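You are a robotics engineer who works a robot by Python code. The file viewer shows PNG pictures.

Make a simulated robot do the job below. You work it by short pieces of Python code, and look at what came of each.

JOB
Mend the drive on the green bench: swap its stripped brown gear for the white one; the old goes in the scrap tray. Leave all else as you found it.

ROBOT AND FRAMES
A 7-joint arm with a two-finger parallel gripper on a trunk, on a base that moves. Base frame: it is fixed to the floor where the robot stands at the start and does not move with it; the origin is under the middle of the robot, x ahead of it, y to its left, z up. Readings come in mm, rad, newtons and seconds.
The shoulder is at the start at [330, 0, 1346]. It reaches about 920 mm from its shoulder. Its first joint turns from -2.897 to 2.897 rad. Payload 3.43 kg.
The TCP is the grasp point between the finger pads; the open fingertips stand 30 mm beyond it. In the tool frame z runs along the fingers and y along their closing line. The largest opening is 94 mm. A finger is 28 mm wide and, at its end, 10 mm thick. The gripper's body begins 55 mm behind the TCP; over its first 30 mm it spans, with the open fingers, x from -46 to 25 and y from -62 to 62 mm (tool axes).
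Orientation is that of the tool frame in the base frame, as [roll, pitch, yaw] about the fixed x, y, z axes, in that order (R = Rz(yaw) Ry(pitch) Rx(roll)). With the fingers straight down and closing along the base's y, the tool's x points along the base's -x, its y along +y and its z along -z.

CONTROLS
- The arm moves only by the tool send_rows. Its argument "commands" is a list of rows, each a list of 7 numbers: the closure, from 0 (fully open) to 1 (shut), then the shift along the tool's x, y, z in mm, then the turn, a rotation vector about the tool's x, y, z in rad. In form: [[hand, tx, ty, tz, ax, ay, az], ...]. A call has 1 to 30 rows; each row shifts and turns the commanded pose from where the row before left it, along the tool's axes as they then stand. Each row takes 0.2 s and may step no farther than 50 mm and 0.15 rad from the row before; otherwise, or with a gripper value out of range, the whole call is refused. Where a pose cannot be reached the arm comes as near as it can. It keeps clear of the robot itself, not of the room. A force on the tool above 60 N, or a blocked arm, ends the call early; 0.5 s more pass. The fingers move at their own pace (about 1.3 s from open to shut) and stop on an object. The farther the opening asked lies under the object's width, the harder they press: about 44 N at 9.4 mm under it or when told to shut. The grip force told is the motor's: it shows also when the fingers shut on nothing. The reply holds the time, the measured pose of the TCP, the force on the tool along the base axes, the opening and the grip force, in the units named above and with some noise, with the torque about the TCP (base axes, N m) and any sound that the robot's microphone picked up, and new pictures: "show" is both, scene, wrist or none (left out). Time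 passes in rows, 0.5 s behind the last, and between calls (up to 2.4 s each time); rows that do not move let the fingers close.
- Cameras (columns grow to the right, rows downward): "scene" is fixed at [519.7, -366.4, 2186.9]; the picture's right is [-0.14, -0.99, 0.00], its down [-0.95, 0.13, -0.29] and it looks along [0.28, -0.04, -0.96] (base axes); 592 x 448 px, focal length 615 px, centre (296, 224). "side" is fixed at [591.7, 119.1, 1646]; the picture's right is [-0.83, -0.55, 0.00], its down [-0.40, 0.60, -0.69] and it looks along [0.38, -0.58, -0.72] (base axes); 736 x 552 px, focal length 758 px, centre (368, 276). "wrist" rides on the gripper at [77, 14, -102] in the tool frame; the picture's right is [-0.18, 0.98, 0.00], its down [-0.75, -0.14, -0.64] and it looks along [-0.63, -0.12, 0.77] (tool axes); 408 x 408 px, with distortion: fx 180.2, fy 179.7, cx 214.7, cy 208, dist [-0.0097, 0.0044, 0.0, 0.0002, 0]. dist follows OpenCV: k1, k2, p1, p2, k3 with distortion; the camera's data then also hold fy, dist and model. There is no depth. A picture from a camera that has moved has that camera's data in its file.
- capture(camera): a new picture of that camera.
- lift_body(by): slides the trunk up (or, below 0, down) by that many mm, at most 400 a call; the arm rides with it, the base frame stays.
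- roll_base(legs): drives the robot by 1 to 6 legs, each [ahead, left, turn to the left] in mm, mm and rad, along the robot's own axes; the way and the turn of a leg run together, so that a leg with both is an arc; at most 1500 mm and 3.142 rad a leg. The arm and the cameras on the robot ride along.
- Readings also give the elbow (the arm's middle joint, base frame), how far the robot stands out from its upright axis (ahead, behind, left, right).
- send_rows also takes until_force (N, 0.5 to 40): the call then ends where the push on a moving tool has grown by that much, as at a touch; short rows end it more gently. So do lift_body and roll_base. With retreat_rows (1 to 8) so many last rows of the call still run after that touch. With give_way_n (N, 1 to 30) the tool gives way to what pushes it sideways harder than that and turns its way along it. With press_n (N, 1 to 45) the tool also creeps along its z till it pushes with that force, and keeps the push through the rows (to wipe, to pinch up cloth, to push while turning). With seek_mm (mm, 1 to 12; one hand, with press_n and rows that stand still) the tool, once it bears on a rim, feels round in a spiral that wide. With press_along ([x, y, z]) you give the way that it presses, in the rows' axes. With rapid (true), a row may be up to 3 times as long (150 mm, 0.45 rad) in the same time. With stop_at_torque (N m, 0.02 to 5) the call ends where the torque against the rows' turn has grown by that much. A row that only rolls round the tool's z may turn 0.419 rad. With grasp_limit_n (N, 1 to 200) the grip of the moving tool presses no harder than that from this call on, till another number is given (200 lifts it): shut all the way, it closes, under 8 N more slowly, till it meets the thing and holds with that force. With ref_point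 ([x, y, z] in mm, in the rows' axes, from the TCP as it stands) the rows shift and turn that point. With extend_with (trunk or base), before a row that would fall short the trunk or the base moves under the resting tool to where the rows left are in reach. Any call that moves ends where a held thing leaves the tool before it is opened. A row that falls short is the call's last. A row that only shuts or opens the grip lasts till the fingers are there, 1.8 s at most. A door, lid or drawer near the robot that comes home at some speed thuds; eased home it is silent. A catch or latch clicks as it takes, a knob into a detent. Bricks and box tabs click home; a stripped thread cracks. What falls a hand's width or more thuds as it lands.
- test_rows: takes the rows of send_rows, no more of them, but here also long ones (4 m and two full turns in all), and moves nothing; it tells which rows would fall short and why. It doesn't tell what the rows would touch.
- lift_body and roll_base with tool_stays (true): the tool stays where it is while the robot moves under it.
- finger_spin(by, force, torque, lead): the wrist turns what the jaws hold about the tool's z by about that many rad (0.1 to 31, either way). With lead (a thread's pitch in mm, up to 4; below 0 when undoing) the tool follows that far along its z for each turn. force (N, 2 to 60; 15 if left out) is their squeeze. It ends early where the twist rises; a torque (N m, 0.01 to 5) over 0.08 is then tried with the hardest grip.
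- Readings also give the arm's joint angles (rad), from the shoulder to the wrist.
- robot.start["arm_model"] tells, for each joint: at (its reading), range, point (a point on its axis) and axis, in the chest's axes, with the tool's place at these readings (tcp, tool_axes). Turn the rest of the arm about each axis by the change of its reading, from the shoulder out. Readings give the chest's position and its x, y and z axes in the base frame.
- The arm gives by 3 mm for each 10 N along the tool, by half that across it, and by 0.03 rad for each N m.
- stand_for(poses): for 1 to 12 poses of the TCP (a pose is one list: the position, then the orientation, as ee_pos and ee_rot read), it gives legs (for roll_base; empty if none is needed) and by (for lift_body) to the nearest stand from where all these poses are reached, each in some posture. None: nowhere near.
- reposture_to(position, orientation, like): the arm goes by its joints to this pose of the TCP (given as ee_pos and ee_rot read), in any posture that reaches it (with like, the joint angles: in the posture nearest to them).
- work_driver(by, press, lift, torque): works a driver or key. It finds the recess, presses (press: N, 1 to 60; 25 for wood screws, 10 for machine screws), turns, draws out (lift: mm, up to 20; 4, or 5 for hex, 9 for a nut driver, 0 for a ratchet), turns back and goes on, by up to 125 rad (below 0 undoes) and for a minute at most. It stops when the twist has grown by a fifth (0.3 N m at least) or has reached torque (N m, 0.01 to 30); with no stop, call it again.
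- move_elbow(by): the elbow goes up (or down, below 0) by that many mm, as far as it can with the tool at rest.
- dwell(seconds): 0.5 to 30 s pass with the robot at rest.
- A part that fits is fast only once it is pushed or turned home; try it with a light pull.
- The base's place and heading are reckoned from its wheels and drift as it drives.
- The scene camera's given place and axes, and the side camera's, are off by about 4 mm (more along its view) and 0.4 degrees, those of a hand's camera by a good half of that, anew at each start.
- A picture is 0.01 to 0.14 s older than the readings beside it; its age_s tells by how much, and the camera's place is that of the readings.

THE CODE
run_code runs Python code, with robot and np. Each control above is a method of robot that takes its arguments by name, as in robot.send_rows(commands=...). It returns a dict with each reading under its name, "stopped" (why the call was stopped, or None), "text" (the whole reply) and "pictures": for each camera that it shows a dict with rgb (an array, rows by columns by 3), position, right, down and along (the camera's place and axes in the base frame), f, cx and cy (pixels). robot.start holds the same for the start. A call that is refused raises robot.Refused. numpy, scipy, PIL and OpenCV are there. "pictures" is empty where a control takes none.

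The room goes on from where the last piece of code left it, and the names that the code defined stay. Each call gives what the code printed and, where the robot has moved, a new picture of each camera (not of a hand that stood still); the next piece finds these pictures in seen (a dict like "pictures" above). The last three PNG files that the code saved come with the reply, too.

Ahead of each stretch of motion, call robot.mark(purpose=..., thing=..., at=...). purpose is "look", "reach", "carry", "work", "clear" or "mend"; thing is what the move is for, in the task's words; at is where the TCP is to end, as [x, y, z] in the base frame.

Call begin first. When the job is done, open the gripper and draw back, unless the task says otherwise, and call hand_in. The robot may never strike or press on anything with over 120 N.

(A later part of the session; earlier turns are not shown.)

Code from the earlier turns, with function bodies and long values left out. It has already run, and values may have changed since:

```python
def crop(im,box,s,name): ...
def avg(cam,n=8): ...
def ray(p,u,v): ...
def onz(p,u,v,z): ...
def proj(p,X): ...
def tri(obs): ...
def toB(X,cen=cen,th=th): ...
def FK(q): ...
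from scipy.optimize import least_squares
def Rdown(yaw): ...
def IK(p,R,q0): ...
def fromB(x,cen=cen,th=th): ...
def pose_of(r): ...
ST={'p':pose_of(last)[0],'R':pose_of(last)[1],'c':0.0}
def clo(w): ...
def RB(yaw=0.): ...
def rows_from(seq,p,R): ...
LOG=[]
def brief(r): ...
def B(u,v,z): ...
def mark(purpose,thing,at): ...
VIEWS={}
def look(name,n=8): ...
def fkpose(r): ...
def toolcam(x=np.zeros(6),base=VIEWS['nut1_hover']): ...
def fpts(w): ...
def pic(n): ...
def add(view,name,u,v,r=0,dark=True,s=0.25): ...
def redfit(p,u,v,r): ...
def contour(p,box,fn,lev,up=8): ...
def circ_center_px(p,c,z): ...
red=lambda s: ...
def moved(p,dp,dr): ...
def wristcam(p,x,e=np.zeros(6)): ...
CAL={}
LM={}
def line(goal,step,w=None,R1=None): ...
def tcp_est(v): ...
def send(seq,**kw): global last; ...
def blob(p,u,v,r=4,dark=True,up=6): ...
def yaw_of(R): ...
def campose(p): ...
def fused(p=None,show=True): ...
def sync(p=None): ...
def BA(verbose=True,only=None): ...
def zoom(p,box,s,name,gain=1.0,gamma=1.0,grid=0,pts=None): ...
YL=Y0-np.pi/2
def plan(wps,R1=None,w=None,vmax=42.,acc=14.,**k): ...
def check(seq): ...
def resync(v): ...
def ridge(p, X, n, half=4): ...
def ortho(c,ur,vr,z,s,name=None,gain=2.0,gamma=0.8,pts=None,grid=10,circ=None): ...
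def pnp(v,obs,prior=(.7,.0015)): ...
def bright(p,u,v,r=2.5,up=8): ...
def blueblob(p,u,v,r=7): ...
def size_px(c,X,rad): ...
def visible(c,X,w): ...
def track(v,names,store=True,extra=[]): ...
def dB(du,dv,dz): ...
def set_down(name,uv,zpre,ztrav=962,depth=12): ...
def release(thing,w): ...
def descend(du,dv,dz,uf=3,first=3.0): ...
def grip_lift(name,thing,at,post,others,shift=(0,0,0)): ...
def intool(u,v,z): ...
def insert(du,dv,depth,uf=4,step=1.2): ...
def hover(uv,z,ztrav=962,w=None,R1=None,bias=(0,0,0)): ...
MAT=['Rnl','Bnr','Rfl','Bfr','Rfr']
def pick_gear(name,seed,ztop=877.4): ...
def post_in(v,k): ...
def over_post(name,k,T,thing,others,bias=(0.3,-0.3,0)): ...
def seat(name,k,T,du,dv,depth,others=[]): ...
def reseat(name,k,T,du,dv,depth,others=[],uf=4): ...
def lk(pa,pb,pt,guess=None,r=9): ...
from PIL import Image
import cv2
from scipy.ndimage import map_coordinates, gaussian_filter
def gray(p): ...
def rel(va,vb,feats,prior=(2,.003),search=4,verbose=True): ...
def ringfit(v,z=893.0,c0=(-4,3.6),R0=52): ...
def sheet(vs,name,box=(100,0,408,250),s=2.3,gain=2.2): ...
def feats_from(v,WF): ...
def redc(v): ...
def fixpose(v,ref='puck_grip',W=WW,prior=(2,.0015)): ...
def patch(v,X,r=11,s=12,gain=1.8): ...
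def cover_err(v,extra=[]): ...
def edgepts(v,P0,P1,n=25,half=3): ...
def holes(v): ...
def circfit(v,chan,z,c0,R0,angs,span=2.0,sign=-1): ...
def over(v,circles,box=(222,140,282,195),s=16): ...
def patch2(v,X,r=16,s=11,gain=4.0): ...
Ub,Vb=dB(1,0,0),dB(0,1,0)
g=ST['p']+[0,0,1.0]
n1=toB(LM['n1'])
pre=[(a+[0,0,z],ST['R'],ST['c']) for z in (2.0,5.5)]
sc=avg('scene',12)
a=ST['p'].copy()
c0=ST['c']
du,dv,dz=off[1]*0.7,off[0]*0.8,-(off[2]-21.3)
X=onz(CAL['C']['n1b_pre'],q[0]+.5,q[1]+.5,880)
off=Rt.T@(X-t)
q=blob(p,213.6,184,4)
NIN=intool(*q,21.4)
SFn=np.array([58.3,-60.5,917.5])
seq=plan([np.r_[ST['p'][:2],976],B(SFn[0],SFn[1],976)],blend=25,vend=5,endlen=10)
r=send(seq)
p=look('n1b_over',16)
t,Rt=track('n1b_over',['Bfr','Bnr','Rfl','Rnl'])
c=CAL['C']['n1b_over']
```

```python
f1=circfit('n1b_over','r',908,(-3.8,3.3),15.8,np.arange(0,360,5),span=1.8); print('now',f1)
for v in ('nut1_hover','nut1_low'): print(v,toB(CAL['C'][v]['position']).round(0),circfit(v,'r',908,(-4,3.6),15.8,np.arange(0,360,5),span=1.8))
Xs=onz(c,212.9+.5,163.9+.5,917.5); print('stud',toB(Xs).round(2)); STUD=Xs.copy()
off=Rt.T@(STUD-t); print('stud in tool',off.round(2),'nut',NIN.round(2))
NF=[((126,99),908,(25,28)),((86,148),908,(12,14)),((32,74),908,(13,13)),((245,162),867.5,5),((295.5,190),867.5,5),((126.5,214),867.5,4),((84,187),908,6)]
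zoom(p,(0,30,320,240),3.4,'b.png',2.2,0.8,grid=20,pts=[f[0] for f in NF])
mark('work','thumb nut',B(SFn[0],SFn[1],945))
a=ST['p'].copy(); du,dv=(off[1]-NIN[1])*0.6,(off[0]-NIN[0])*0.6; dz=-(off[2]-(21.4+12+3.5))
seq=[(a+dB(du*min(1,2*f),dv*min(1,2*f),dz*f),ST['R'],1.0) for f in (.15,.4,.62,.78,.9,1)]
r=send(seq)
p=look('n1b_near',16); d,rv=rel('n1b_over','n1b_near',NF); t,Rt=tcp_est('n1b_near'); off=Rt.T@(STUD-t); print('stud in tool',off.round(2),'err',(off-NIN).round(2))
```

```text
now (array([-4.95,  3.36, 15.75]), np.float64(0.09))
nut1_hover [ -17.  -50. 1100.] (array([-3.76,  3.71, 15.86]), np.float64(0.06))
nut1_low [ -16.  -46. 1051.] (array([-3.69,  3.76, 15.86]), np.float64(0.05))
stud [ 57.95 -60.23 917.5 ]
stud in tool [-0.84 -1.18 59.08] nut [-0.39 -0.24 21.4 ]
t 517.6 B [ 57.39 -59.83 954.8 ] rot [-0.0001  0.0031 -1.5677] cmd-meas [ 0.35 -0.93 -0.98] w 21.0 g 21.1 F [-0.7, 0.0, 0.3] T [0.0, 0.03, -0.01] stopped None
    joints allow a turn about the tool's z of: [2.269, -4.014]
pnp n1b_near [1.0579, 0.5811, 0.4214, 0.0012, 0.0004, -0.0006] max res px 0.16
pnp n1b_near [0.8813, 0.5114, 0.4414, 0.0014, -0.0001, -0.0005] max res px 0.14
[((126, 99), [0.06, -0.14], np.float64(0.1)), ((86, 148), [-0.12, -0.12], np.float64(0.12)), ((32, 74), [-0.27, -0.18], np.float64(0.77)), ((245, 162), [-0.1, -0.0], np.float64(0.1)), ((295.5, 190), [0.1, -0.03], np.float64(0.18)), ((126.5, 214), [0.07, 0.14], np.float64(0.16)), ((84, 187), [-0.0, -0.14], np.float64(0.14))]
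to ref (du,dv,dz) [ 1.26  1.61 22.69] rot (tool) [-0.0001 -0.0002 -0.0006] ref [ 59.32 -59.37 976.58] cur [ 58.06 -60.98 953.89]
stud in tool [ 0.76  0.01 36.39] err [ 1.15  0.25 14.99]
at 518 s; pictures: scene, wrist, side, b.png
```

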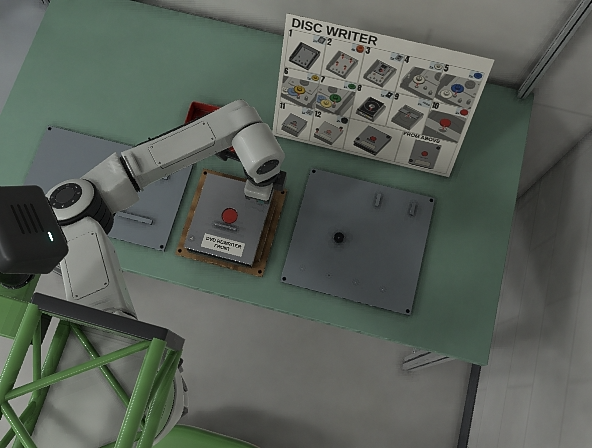

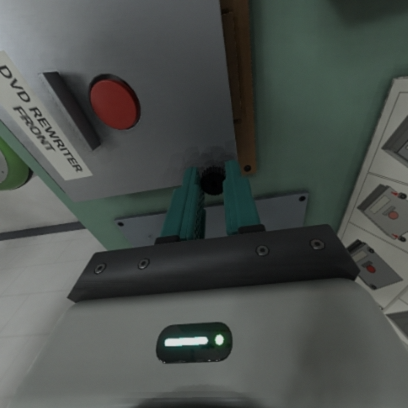

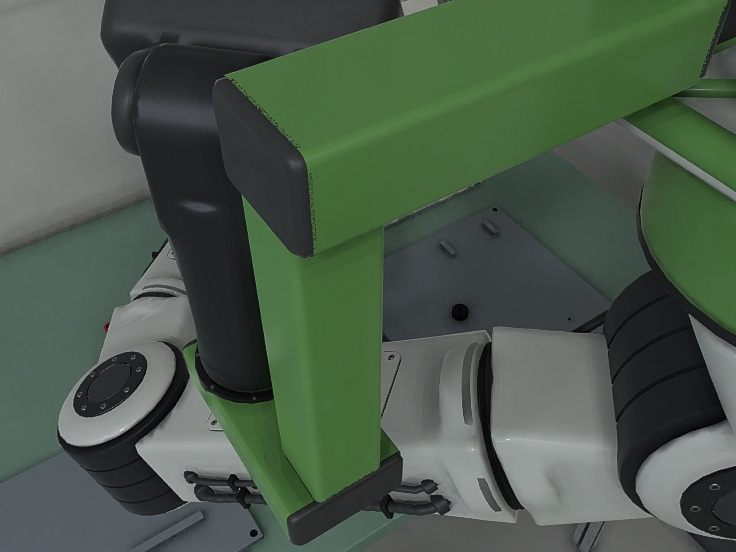

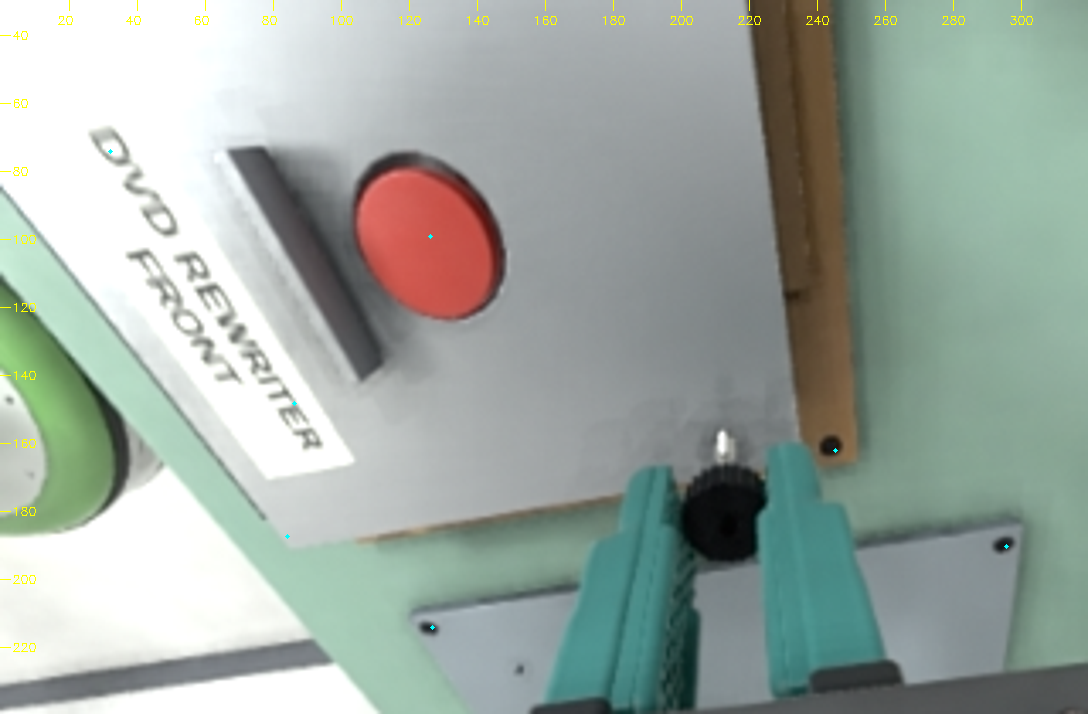

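```python
def top_view(v,z=908,box=(-30,22,-22,30),s=10,gain=2.0):
    c=CAL['C'][v]; us=np.arange(box[1],box[0],-1/s); vs_=np.arange(box[3],box[2],-1/s)
    U,V=np.meshgrid(us,vs_,indexing='ij'); W=B(0,0,z)+U.reshape(-1,1)*Ub+V.reshape(-1,1)*Vb; Q=proj(c,W)-.5
    im=np.asarray(VIEWS[v]['rgb'],float); out=np.stack([map_coordinates(im[...,k],[Q[:,1],Q[:,0]],order=3).reshape(U.shape) for k in range(3)],-1)
    out=(np.clip(out/255*gain,0,1)**0.8*255).astype(np.uint8).copy(); cp=toB(c['position'])
    cv2.putText(out,'%s cam %d,%d,%d'%(v,*cp),(3,16),cv2.FONT_HERSHEY_SIMPLEX,0.55,(255,255,0),1); return out
vs=['nut1_hover','nut1_low','cov_grip','n1b_over','n1b_near','cov2_press2']
Image.fromarray(np.vstack([np.hstack([top_view(v) for v in vs[i:i+3]]) for i in (0,3)])).save('a.png')
for v in vs+['cov2_rel','cov_low']:
    cp=toB(CAL['C'][v]['position']); f_=circfit(v,'r',908,(-4,3.4),15.8,np.arange(0,360,5) if not v.startswith('cov') else np.arange(-140,130,5),span=1.9)
    print(v,cp.round(0),f_,'slope',((cp[:2]-f_[0][:2])/(cp[2]-908)).round(3))
```

```text
nut1_hover [ -17.  -50. 1100.] (array([-3.77,  3.7 , 15.86]), np.float64(0.06)) slope [-0.068 -0.279]
nut1_low [ -16.  -46. 1051.] (array([-3.68,  3.76, 15.86]), np.float64(0.04)) slope [-0.089 -0.347]
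cov_grip [ -19.   80. 1042.] (array([-4.47,  3.68, 15.8 ]), np.float64(0.15)) slope [-0.11   0.569]
n1b_over [  75.   18. 1079.] (array([-4.99,  3.33, 15.74]), np.float64(0.1)) slope [0.465 0.086]
n1b_near [  73.   16. 1056.] (array([-5.01,  3.35, 15.73]), np.float64(0.09)) slope [0.528 0.088]
cov2_press2 [ -18.   80. 1041.] (array([-2.73,  3.35, 15.22]), np.float64(0.21)) slope [-0.114  0.576]
cov2_rel [ -17.   79. 1041.] (array([-3.8 ,  3.08, 15.55]), np.float64(0.2)) slope [-0.103  0.573]
cov_low [ -16.   81. 1060.] (array([-3.99,  3.78, 15.81]), np.float64(0.08)) slope [-0.078  0.508]
at 518 s; pictures: a.png
```

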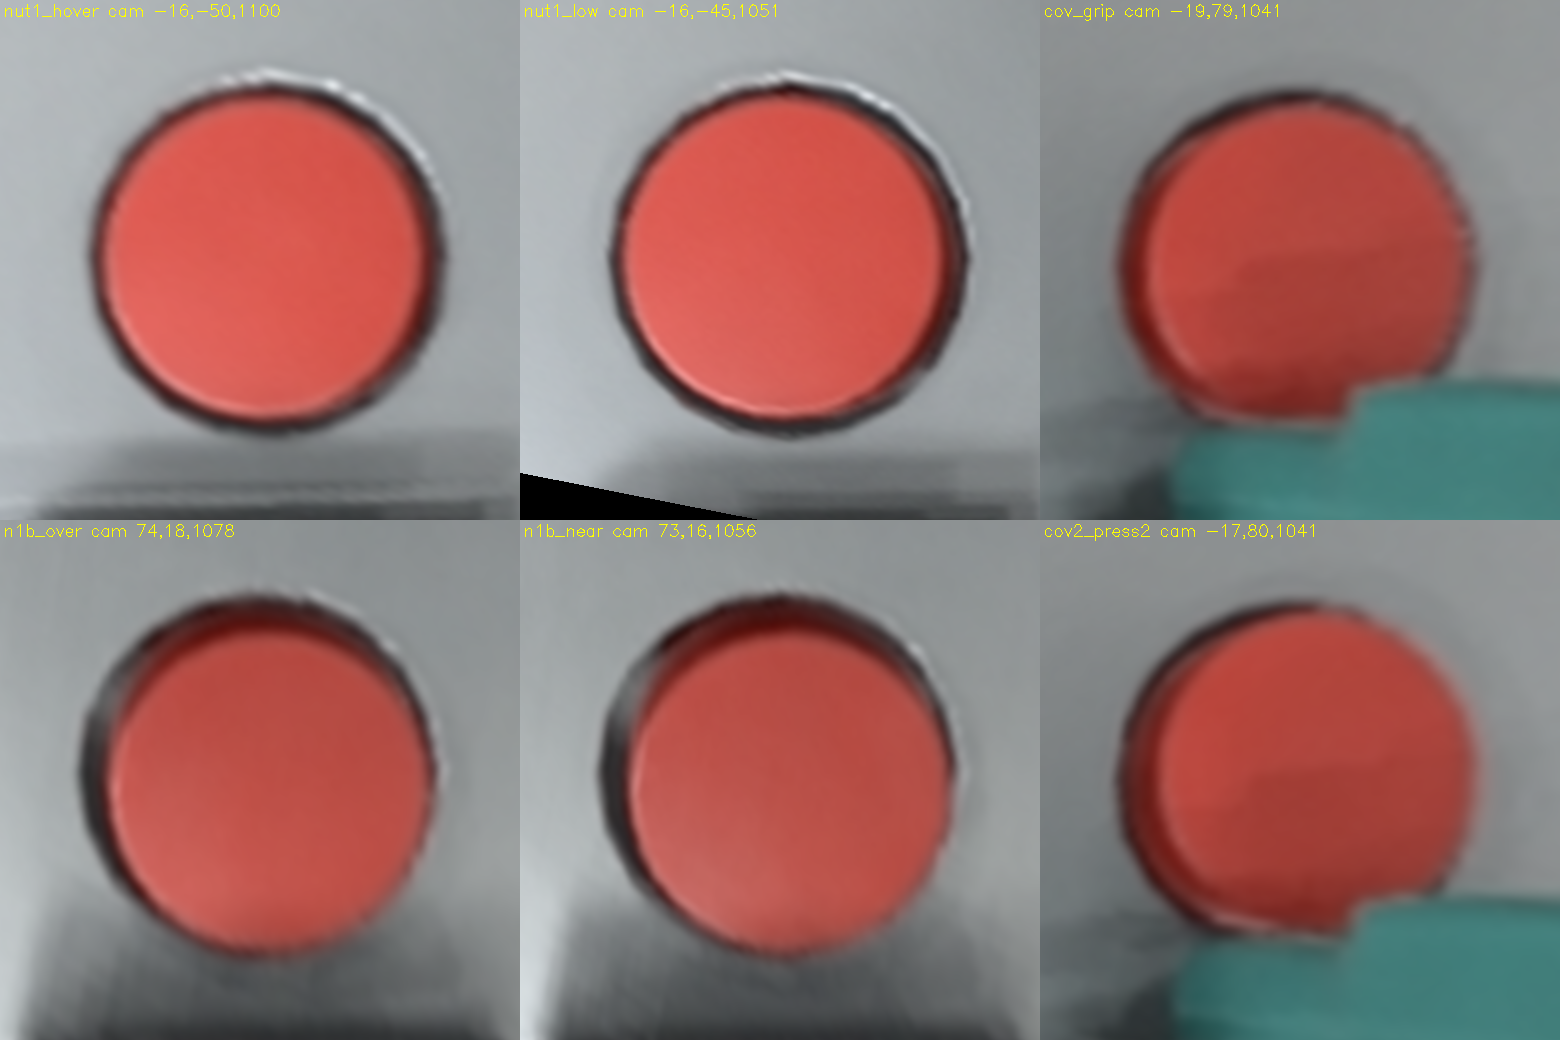

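```python
def rimpts(v,A,c0,R0,angs,span,sign,z=908):
    c=CAL['C'][v]; pts=[]
    for an in np.radians(angs):
        rr=np.arange(R0-span,R0+span,0.05)
        W=B(c0[0],c0[1],z)+rr[:,None]*(np.cos(an)*Ub+np.sin(an)*Vb); Q=proj(c,W)-.5
        s=map_coordinates(A,[Q[:,1],Q[:,0]],order=3); gq=sign*np.gradient(s)
        if gq.max()<=0: continue
        m=gq.max(); gq=np.clip(gq-0.5*m,0,None); r_=(gq*rr).sum()/gq.sum(); pts.append((c0[0]+r_*np.cos(an),c0[1]+r_*np.sin(an),m))
    return np.array(pts)
def clampfit(v,angs=None):
    im=np.asarray(VIEWS[v]['rgb'],float); cp=toB(CAL['C'][v]['position'])
    angs=(np.arange(-135,125,4) if v.startswith('cov') else np.arange(0,360,4)) if angs is None else angs
    c0=np.array([-4,3.4]); 
    for it in range(3):
        P=rimpts(v,im[...,0]-0.6*im[...,1],c0,15.9,angs,2.2 if it==0 else 1.3,-1)
        s=least_squares(lambda x:np.hypot(P[:,0]-x[0],P[:,1]-x[1])-x[2],[*c0,15.9],loss='cauchy',f_scale=.15); c0=s.x[:2]
    sl=(cp[:2]-c0)/(cp[2]-908); a0=np.degrees(np.arctan2(sl[1],sl[0])); h0=np.array([-4,4.2])
    ang2=np.array([a_ for a_ in np.arange(a0-85,a0+85,4) if not(v.startswith('cov') and 128<a_%360<225)])
    for it in range(3):
        H=rimpts(v,im[...,1],h0,18,ang2,2.0 if it==0 else 1.1,1)
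        s2=least_squares(lambda x:np.hypot(H[:,0]-x[0],H[:,1]-x[1])-17.9,h0,loss='cauchy',f_scale=.15); h0=s2.x
    print('%-12s'%v,'clamp',s.x.round(2),np.median(abs(s.fun)).round(2),'hole',h0.round(2),np.median(abs(s2.fun)).round(2),'diff',(c0-h0).round(2),'slope',sl.round(3))
    return c0-h0,sl
def solve_h(res):
    A_=np.vstack([np.c_[np.eye(2),-sl] for d_,sl in res]); b_=np.concatenate([d_ for d_,sl in res]); x=np.linalg.lstsq(A_,b_,rcond=None)[0]; print('  offset u,v and height',x.round(2),'res',(A_@x-b_).round(2)); return x
R_old=[clampfit(v) for v in ('nut1_hover','nut1_low','cov_low','cov_grip')]; solve_h(R_old)
R_new=[clampfit(v) for v in ('cov2_press2','cov2_rel','n1b_over','n1b_near')]; solve_h(R_new); solve_h(R_new[1:])
Image.fromarray(np.hstack([top_view(v) for v in ('cov_low','cov2_press2','cov2_rel')])).save('a.png')
```

```text
nut1_hover   clamp [-3.77  3.66 15.91] 0.05 hole [-3.94  3.31] 0.09 diff [0.17 0.36] slope [-0.068 -0.279]
nut1_low     clamp [-3.72  3.74 15.89] 0.04 hole [-4.03  3.18] 0.08 diff [0.31 0.56] slope [-0.089 -0.347]
cov_low      clamp [-4.06  3.77 15.92] 0.07 hole [-4.    4.23] 0.08 diff [-0.05 -0.46] slope [-0.078  0.508]
cov_grip     clamp [-4.54  3.61 15.88] 0.07 hole [-4.72  4.44] 0.06 diff [ 0.18 -0.82] slope [-0.11  0.57]
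  offset u,v and height [0.04 0.06 1.31] res [-0.04  0.07 -0.16 -0.05  0.19 -0.15  0.01  0.13]
cov2_press2  clamp [-3.15  2.41 15.8 ] 0.06 hole [-4.    4.58] 0.05 diff [ 0.85 -2.16] slope [-0.111  0.583]
cov2_rel     clamp [-4.28  2.65 15.79] 0.13 hole [-3.55  4.14] 0.06 diff [-0.73 -1.49] slope [-0.099  0.576]
n1b_over     clamp [-5.02  3.23 15.83] 0.05 hole [-3.34  4.31] 0.07 diff [-1.69 -1.07] slope [0.465 0.087]
n1b_near     clamp [-5.12  3.2  15.83] 0.06 hole [-3.25  4.31] 0.07 diff [-1.87 -1.11] slope [0.529 0.089]
  offset u,v and height [-0.38 -0.64  2.45] res [-0.96  0.1   0.59 -0.57  0.17  0.22  0.2   0.25]
  offset u,v and height [-1.01 -0.88  1.38] res [-0.15 -0.19  0.03  0.08  0.12  0.11]
at 518 s; pictures: a.png
```

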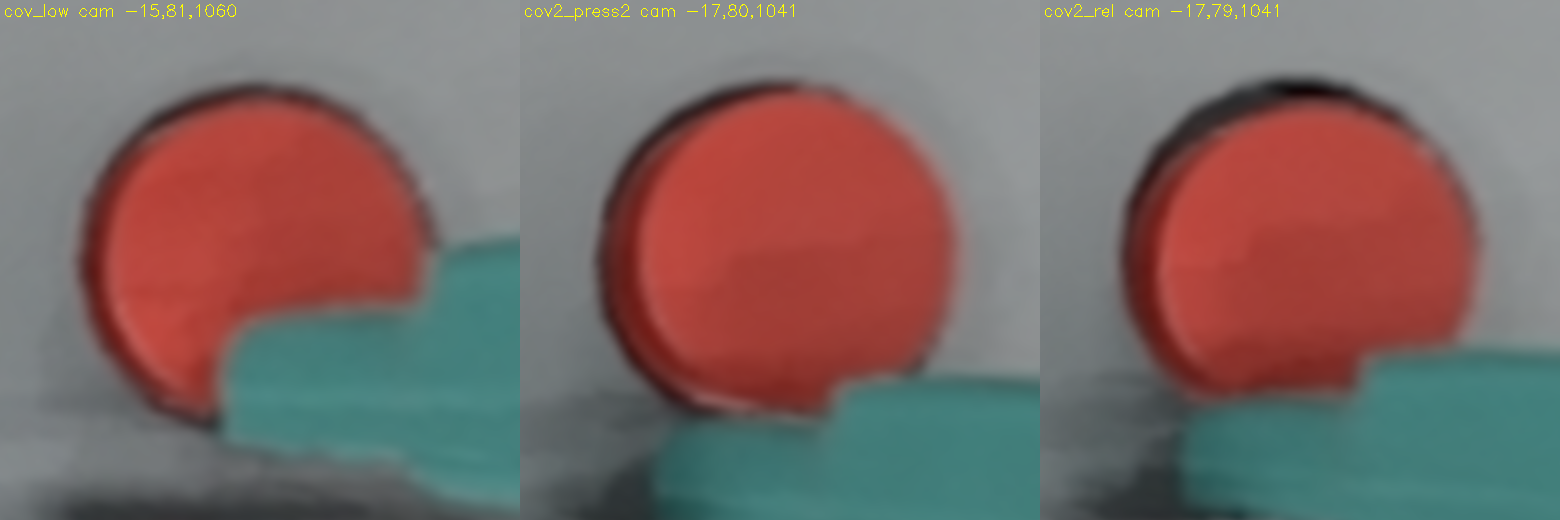

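```python
r=insert(0.2,0.95,12.5,uf=3,step=1.1)
p=look('n1b_in',16); d,rv=rel('n1b_over','n1b_in',[NF[i] for i in (0,1,3,4,5,6)],verbose=False); t,Rt=tcp_est('n1b_in'); off=Rt.T@(STUD-t); print('stud in tool',off.round(2),'err',(off-NIN).round(2),'nut bottom',round(t[2]-33.4,1))
zoom(p,(190,150,240,200),16,'a.png',5,0.8,grid=5)
```

```text
t 520.3 B [ 56.82 -58.99 946.6 ] rot [-0.0001  0.0031 -1.5677] cmd-meas [ 1.12 -0.83  0.  ] w 21.0 g 21.4 F [-1.5, 0.6, 0.7] T [0.02, 0.01, 0.02] stopped stopped in row 11: the force on the tool changed by as much as was asked; the commanded pose now lies on the row's line, as far along as the tool got
    joints allow a turn about the tool's z of: [2.269, -4.189]
    stopped in row 11: the force on the tool changed by as much as was asked; the commanded pose now lies on the row's line, as far along as the tool got
pnp n1b_in [0.8248, -0.4476, -0.6222, 0.0019, 0.0011, -0.0006] max res px 0.46
pnp n1b_in [0.8245, -0.4358, -0.6323, 0.0018, 0.0011, -0.0006] max res px 0.47
to ref (du,dv,dz) [ 0.99  0.78 31.2 ] rot (tool) [-0.0012 -0.001  -0.0005] ref [ 59.32 -59.37 976.58] cur [ 58.34 -60.15 945.37]
stud in tool [-0.1  -0.26 27.87] err [ 0.29 -0.02  6.47] nut bottom 912.0
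at 520 s; pictures: scene, wrist, side, a.png
```

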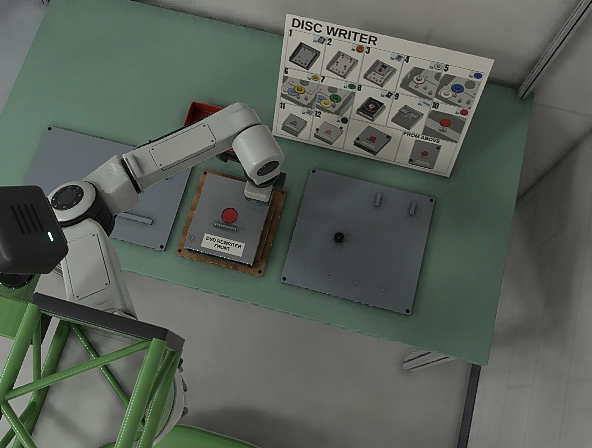

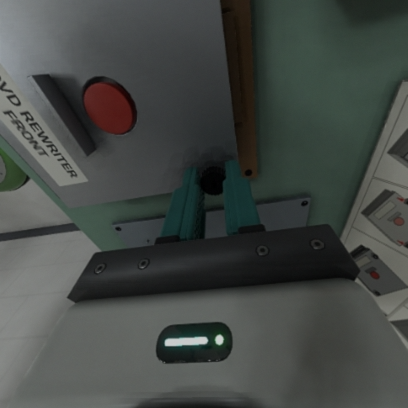

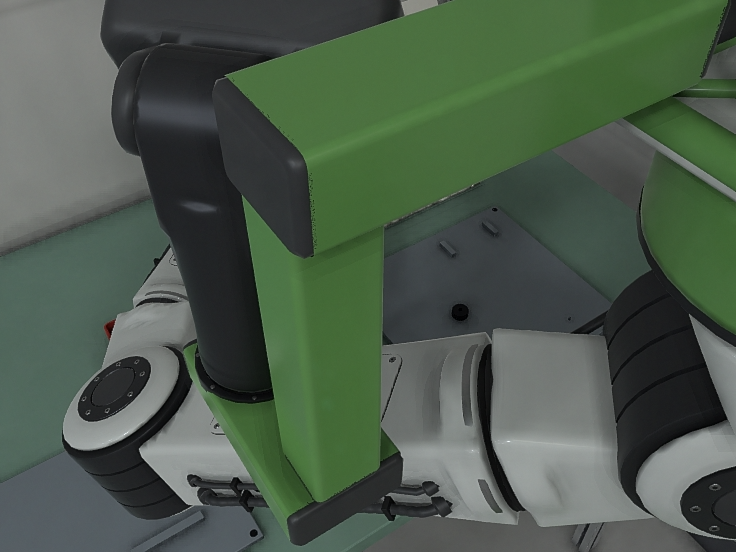

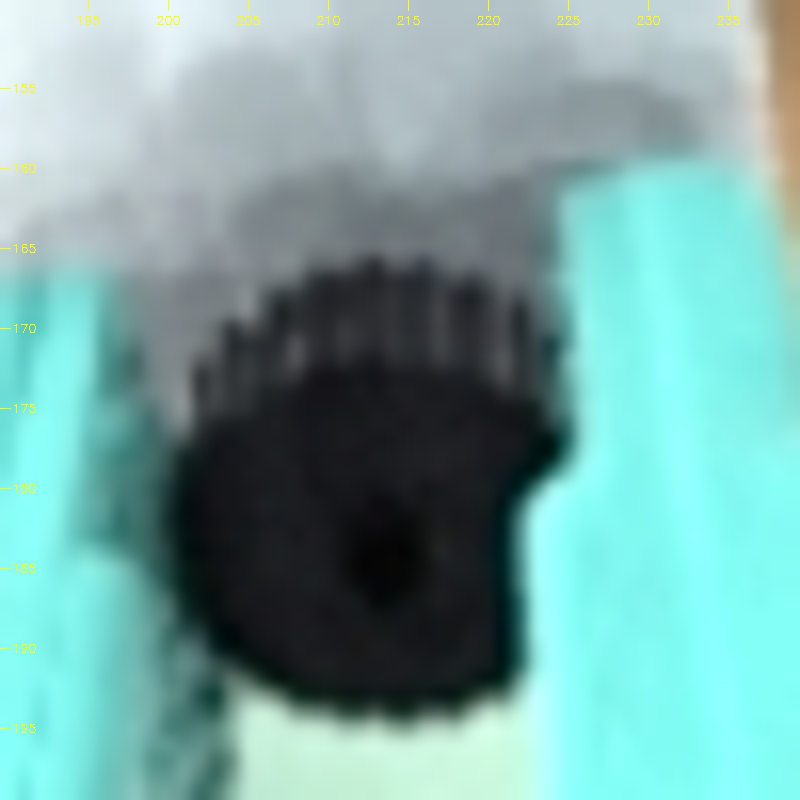

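```python
mark('work','thumb nut',B(58.2,-60.2,941.4))
r=robot.finger_spin(by=31,force=20,torque=0.35,lead=0.8); last=r; LOG.append(r); print(r['text'])
p=look('n1b_spin1',16); fused(p)
zoom(p,(185,150,245,205),14,'a.png',5,0.8,grid=5)
```

```text
clock: 586.9
ee_pos: [967.7, -358.4, 944.7]
ee_rot: [-3.141, 0.001, -0.76]
wrist_force: [-0.3, 1.0, -0.2]
mean force: [0.01, 0.41, -0.66]
wrist_torque: [0.02, 0.01, 0.01]
width: 34.0
grip_force: 0.0
joint angles: [-0.885, 0.995, 1.525, 1.658, -0.997, -1.656, 2.768]
elbow: [858.4, -44.1, 1139.7]
trunk travel left (down, up): [-536.0, 74.0]
robot x, y, heading: [259.5, -28.8, -0.401]
stands out: [873.0, 450.0, 307.0, 320.0]
chest position: [566.2, -156.9, 1341.7]
chest axes: [[0.921, -0.3895, -0.0002], [0.3895, 0.921, -0.0001], [0.0002, 0.0, 1.0]]
fingers rolled: 20.769
strokes: 8
   cam [ 57.05 -61.35 942.45] [ 0.0008 -0.002   0.    ] yaw 2.7785
   ee [ 56.32 -62.45 944.7 ] [0.0011 0.0003 0.001 ] yaw 2.7785
   fk [ 57.23 -60.51 944.25] [ 0.0003 -0.002   0.0004] yaw 2.7785
   cmd [ 57.93 -59.82 946.6 ] [0.     0.     1.9378] yaw 2.7785
at 587 s; pictures: scene, wrist, side, a.png
```

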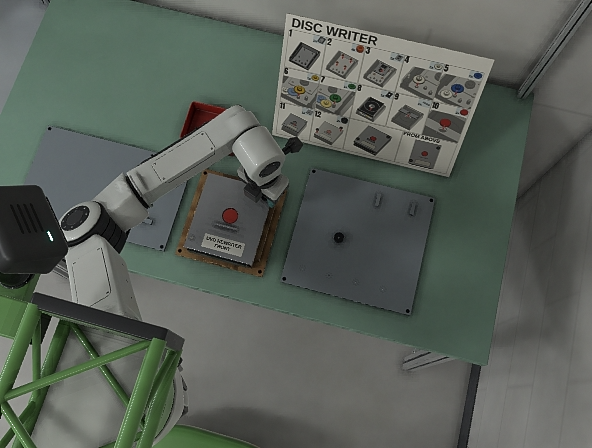

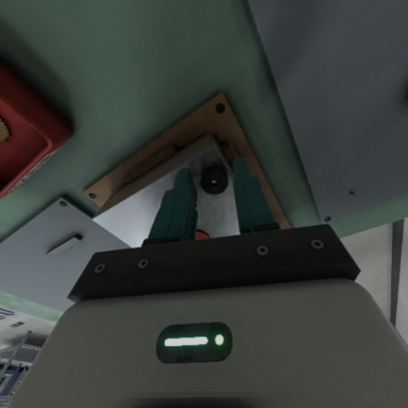

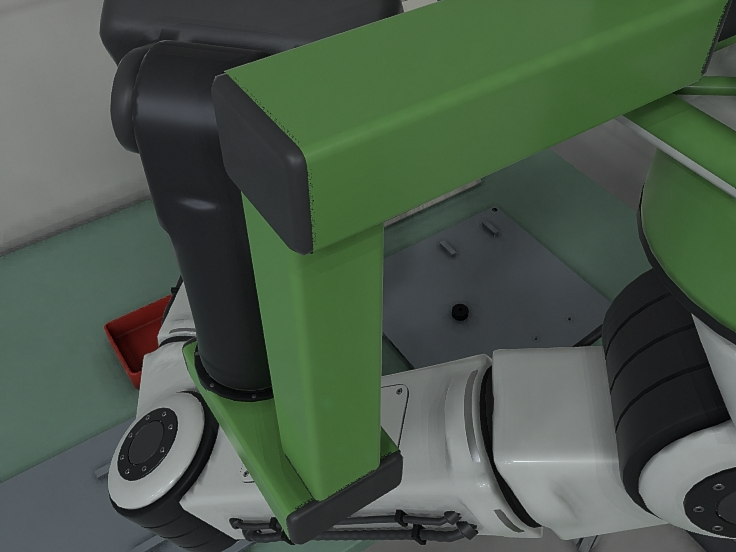

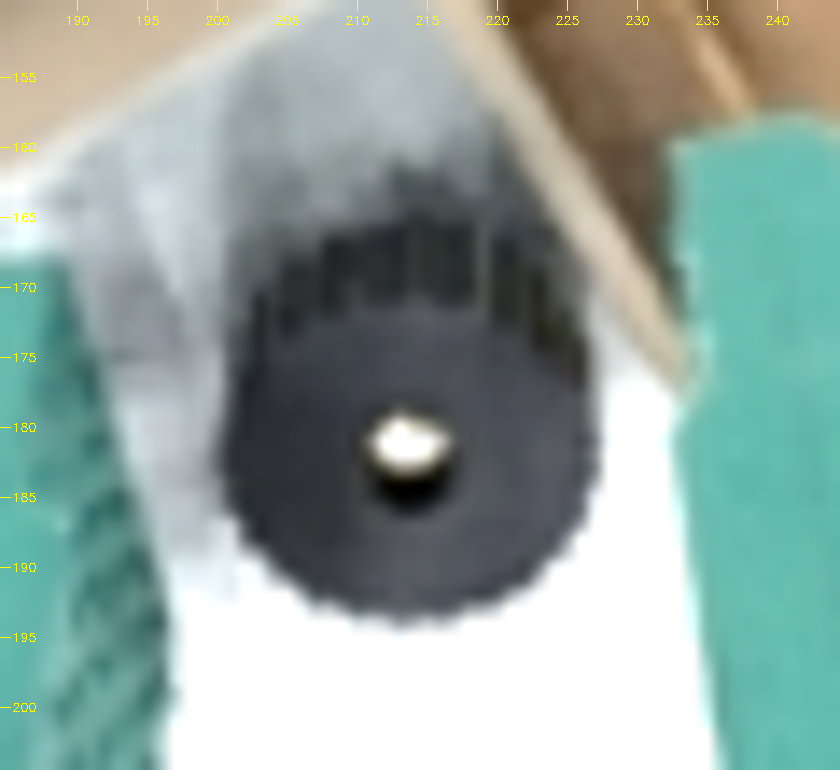

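```python
r=robot.finger_spin(by=18,force=20,torque=0.35,lead=0.8); last=r; LOG.append(r); print(r['text'])
p=look('n1b_spin2',16); fused(p)
zoom(p,(185,150,245,205),14,'a.png',5,0.8,grid=5)
```

```text
clock: 652.4
ee_pos: [968.4, -358.7, 942.7]
ee_rot: [-3.136, -0.002, 1.348]
wrist_force: [0.3, 0.6, 0.8]
mean force: [0.02, 0.54, -0.24]
wrist_torque: [-0.01, -0.02, 0.03]
width: 32.5
grip_force: 0.1
joint angles: [-0.775, 0.572, 1.002, 1.723, -0.527, -2.004, 1.011]
elbow: [779.7, -106.7, 1041.0]
trunk travel left (down, up): [-537.0, 73.0]
robot x, y, heading: [259.5, -28.8, -0.401]
stands out: [857.0, 450.0, 307.0, 320.0]
chest position: [566.2, -156.9, 1342.0]
chest axes: [[0.921, -0.3895, -0.0002], [0.3895, 0.921, -0.0001], [0.0002, 0.0, 1.0]]
fingers rolled: 10.472
strokes: 7
   cam [ 58.29 -62.41 943.16] [ 0.0024  0.0042 -0.    ] yaw -1.3967
   ee [ 57.08 -62.46 942.7 ] [0.0032 0.005  0.001 ] yaw -1.3967
   fk [ 57.57 -62.55 943.6 ] [0.002  0.0044 0.0006] yaw -1.3967
   cmd [ 57.93 -59.82 946.6 ] [ 0.      0.     -0.1701] yaw -1.3967
at 652 s; pictures: scene, wrist, side, a.png
```

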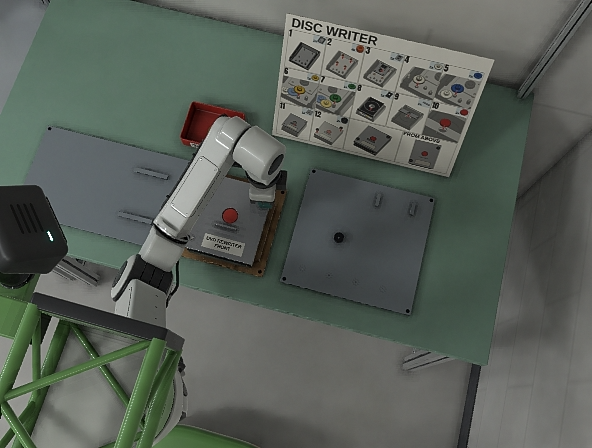

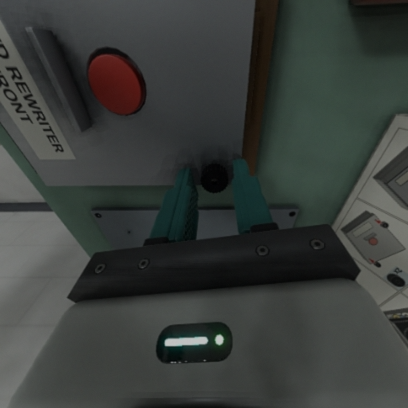

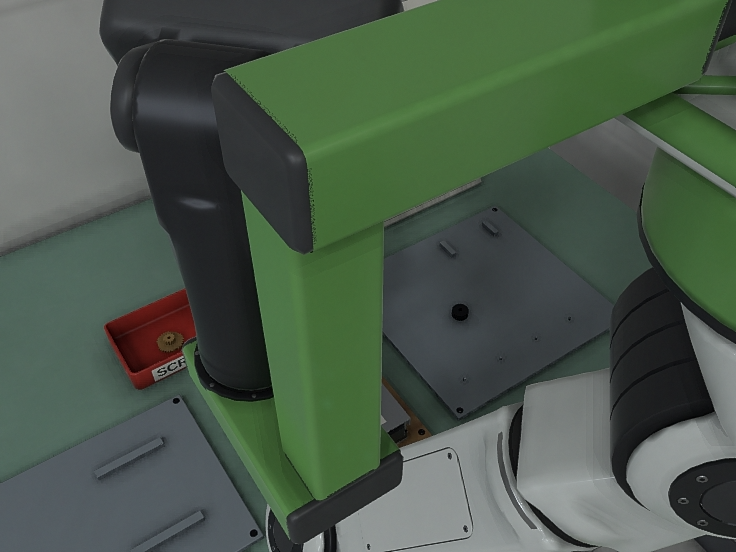

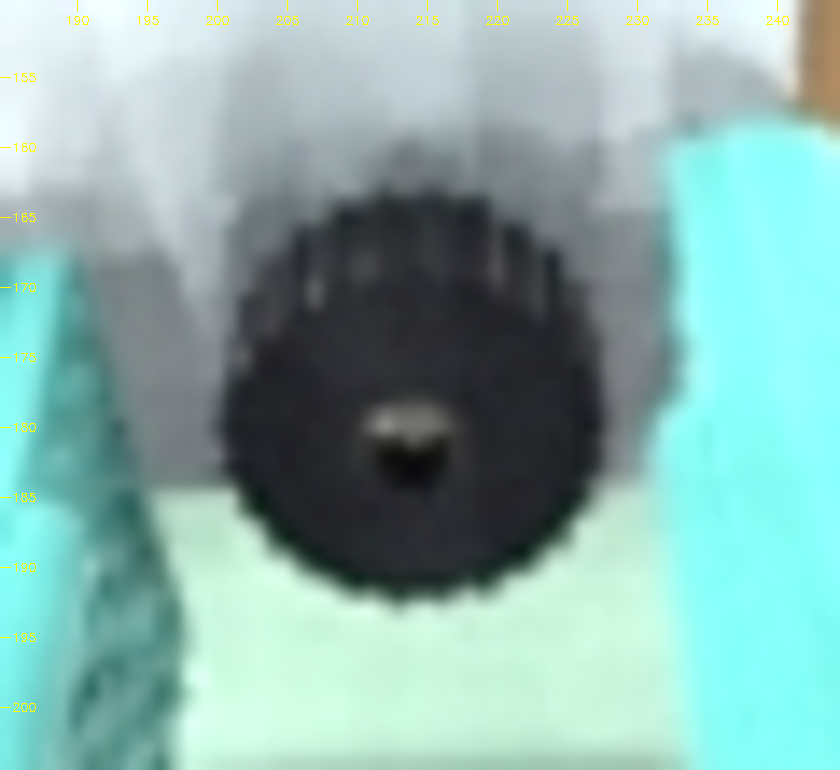

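```python
print(r['stopped'],[k for k in r])
d,rv=rel('n1b_over','n1b_spin2',[NF[i] for i in (0,1,4,5,6)],search=5)
def nutz(v,axis,q):
    c=CAL['C'][v]; s=least_squares(lambda z:proj(c,np.r_[axis[:2],z[0]])-.5-q,[920.]); return s.x.round(2),s.fun.round(2)
print(nutz('n1b_spin2',STUD,np.array([213.8,181.4])))
sheet(['nut1_grip','n1b_spin2','nut2_grip','n1b_spin1'],'a.png',box=(193,158,235,200),s=13,gain=5)
R_new.append(clampfit('n1b_spin2')); solve_h(R_new[1:])
```

```text
None ['stopped', 'text', 'clock', 'ee_pos', 'ee_rot', 'wrist_force', 'mean force', 'wrist_torque', 'width', 'grip_force', 'joint angles', 'elbow', 'trunk travel left (down, up)', 'robot x, y, heading', 'stands out', 'chest position', 'chest axes', 'fingers rolled', 'strokes', 'pictures']
pnp n1b_spin2 [-1.1624, 0.799, -0.7373, -0.0028, -0.0009, 0.003] max res px 0.45
pnp n1b_spin2 [-1.0295, 0.7828, -0.6952, -0.0026, -0.0006, 0.0028] max res px 0.55
[((126, 99), [0.13, 0.64], np.float64(0.36)), ((86, 148), [-0.09, -0.14], np.float64(0.27)), ((295.5, 190), [0.18, -0.23], np.float64(0.19)), ((126.5, 214), [0.08, -0.11], np.float64(0.25)), ((84, 187), [-0.33, -0.09], np.float64(0.22))]
to ref (du,dv,dz) [ 1.91  2.95 33.94] rot (tool) [0.     0.0014 0.1737] ref [ 59.32 -59.37 976.58] cur [ 57.42 -62.32 942.64]
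(array([920.87]), array([0.71, 0.  ]))
n1b_spin2    clamp [-5.06  3.   15.79] 0.06 hole [-3.35  4.09] 0.06 diff [-1.71 -1.09] slope [0.468 0.1  ]
  offset u,v and height [-1.03 -0.9   1.38] res [-0.16 -0.2   0.02  0.06  0.11  0.09  0.04  0.06]
at 652 s; pictures: a.png
```

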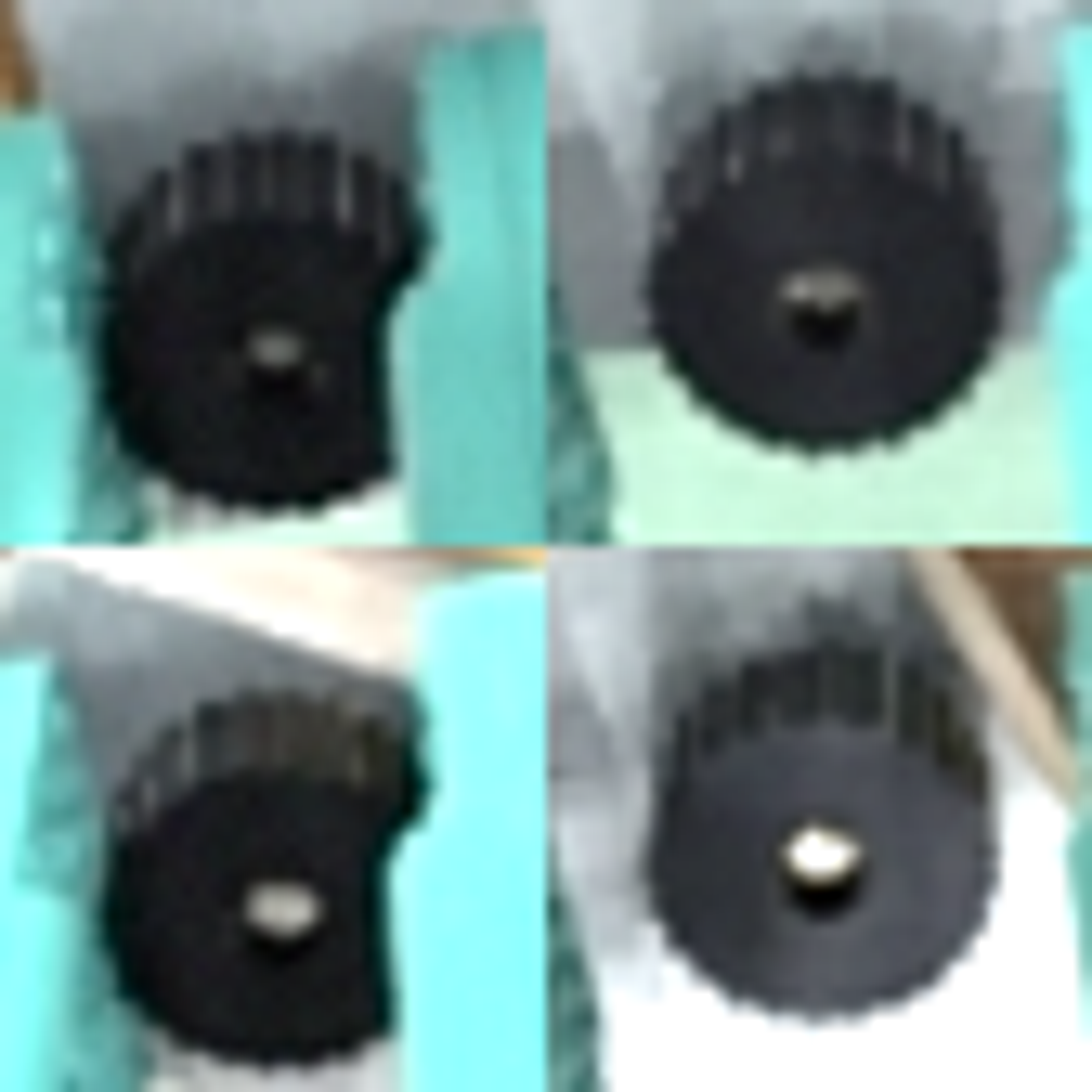

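```python
sync(p); ST['c']=clo(r['width']); t,Rt=tcp_est('n1b_spin2'); e_=toB(STUD)-toB(t); print(e_)
g=ST['p']+dB(e_[0]*0.8,e_[1]*0.85,-0.5)
r=send([(g,ST['R'],clo(29))])
r=robot.finger_spin(by=6,force=20,torque=0.35,lead=0.8); last=r; LOG.append(r); print(r['text'])
p=look('n1b_spin3',16); fused(p)
zoom(p,(185,150,245,205),14,'a.png',5,0.8,grid=5)
```

```text
[  0.52753005   2.09413318 -25.13777647]
t 653.3 B [ 57.69 -60.03 942.9 ] rot [-0.0008  0.0064 -1.3956] cmd-meas [ 0.42 -0.62 -0.47] w 29.4 g 0.0 F [-0.4, -0.6, -0.2] T [0.04, -0.01, 0.03] stopped None
    joints allow a turn about the tool's z of: [2.443, -4.014]
clock: 699.1
ee_pos: [968.1, -357.2, 941.2]
ee_rot: [-3.141, -0.006, 2.21]
wrist_force: [1.2, 0.2, 0.1]
mean force: [-0.14, 0.02, 0.31]
wrist_torque: [0.0, -0.02, 0.0]
width: 33.2
grip_force: 0.0
joint angles: [-0.759, 0.543, 0.96, 1.73, -0.487, -2.019, 0.183]
elbow: [773.1, -112.9, 1037.6]
trunk travel left (down, up): [-537.0, 73.0]
robot x, y, heading: [259.5, -28.8, -0.401]
stands out: [854.0, 450.0, 307.0, 320.0]
chest position: [566.2, -156.9, 1341.3]
chest axes: [[0.921, -0.3895, -0.0002], [0.3895, 0.921, 0.0], [0.0002, 0.0, 1.0]]
fingers rolled: 5.323
strokes: 7
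stopped: the twist at the wrist rose to the torque asked for
   cam [ 57.88 -61.44 940.8 ] [0.0051 0.0038 0.    ] yaw -0.5349
   ee [ 56.22 -61.19 941.2 ] [0.0045 0.0041 0.0012] yaw -0.5349
   fk [ 56.93 -61.41 940.98] [0.0041 0.0038 0.0003] yaw -0.5349
   cmd [ 58.11 -60.66 942.43] [ 0.0003  0.0052 -0.8613] yaw -0.5349
at 699 s; pictures: scene, wrist, side, a.png
```

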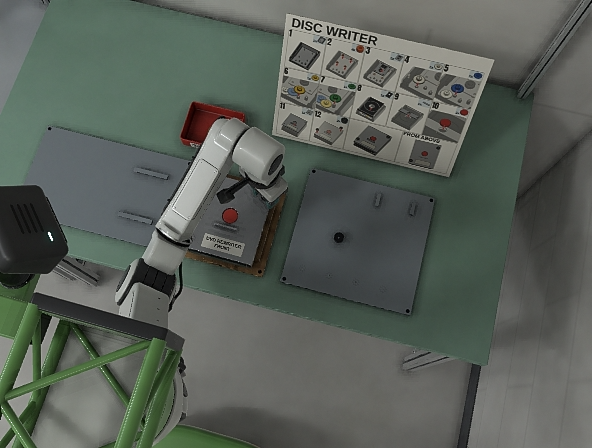

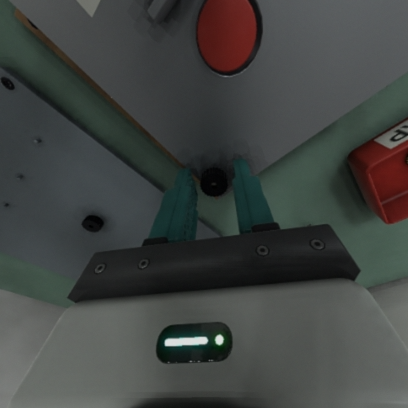

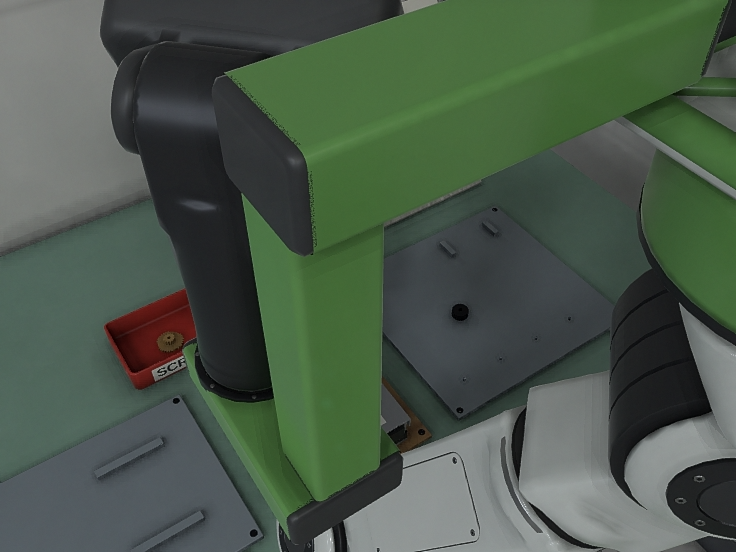

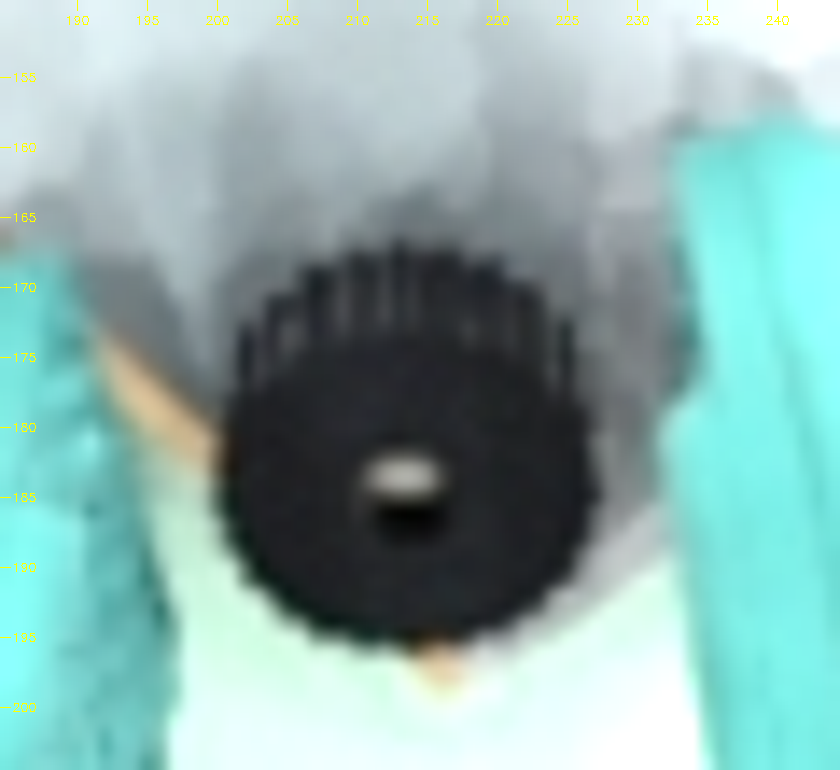

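```python
CAL['C']['n1b_spin3']=wristcam(p,CAL['w'])
try: R_new.append(clampfit('n1b_spin3',np.arange(0,360,4))); solve_h(R_new[1:])
except Exception as ex: print(ex)
sync(p); ST['c']=clo(last['width'])
n2=toB(LM['n2'])
mark('clear','thumb nut',ST['p']+[0,0,25]); mark('reach','thumb nut',B(n2[0],n2[1],901.5))
seq=plan([np.r_[ST['p'][:2],976],B(n2[0]+0.5,n2[1]+0.7,976),B(n2[0]+0.5,n2[1]+0.7,917)],RB(-1.0),w=36,blend=20,rspan=(0.2,0.85),wspan=(0.15,0.8),vend=8,endlen=12)
check(seq); r=send(seq); print(r['elbow'])
p=look('n2b_low',16); fused(p); t,Rt=track('n2b_low',MAT)
zoom(p,(185,150,245,205),14,'a.png',5,0.8,grid=5,pts=proj(CAL['C']['n2b_low'],LM['n2'])-.5)
sc=avg('scene',12); zoom(sc,(170,160,300,285),6,'b.png',1.8,0.8)
```

```text
n1b_spin3    clamp [-4.3   2.38 15.99] 0.04 hole [-3.53  3.06] 0.08 diff [-0.78 -0.68] slope [ 0.029 -0.086]
  offset u,v and height [-0.92 -0.85  1.54] res [-0.04 -0.25  0.04  0.09  0.13  0.12  0.06  0.09 -0.19 -0.04]
11 every row is in reach
t 701.9 B [  17.52 -237.24  918.1 ] rot [ 0.0025 -0.0015 -1.0027] cmd-meas [ 0.47 -0.95 -1.1 ] w 36.5 g 0.1 F [0.0, 0.5, 0.7] T [0.04, 0.0, 0.02] stopped None
    joints allow a turn about the tool's z of: [3.316, -3.316]
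[871.1, -173.2, 1125.2]
   cam [  18.23 -237.3   915.18] [ 0.0003 -0.0005  0.    ] yaw -1.0009
   ee [  17.52 -237.24  918.1 ] [ 0.0014 -0.0024 -0.0018] yaw -1.0009
   fk [  17.48 -238.67  916.88] [0.0003 0.0002 0.0009] yaw -1.0009
   cmd [  17.99 -238.19  917.  ] [ 0.     -0.      0.0009] yaw -1.0009
  used {}
  tcp [  18.23 -237.3   915.18] tilt [ 0.0003 -0.0005] yaw -1.0009 cmd [  17.99 -238.19  917.  ]
at 702 s; pictures: scene, wrist, side, a.png, b.png
```

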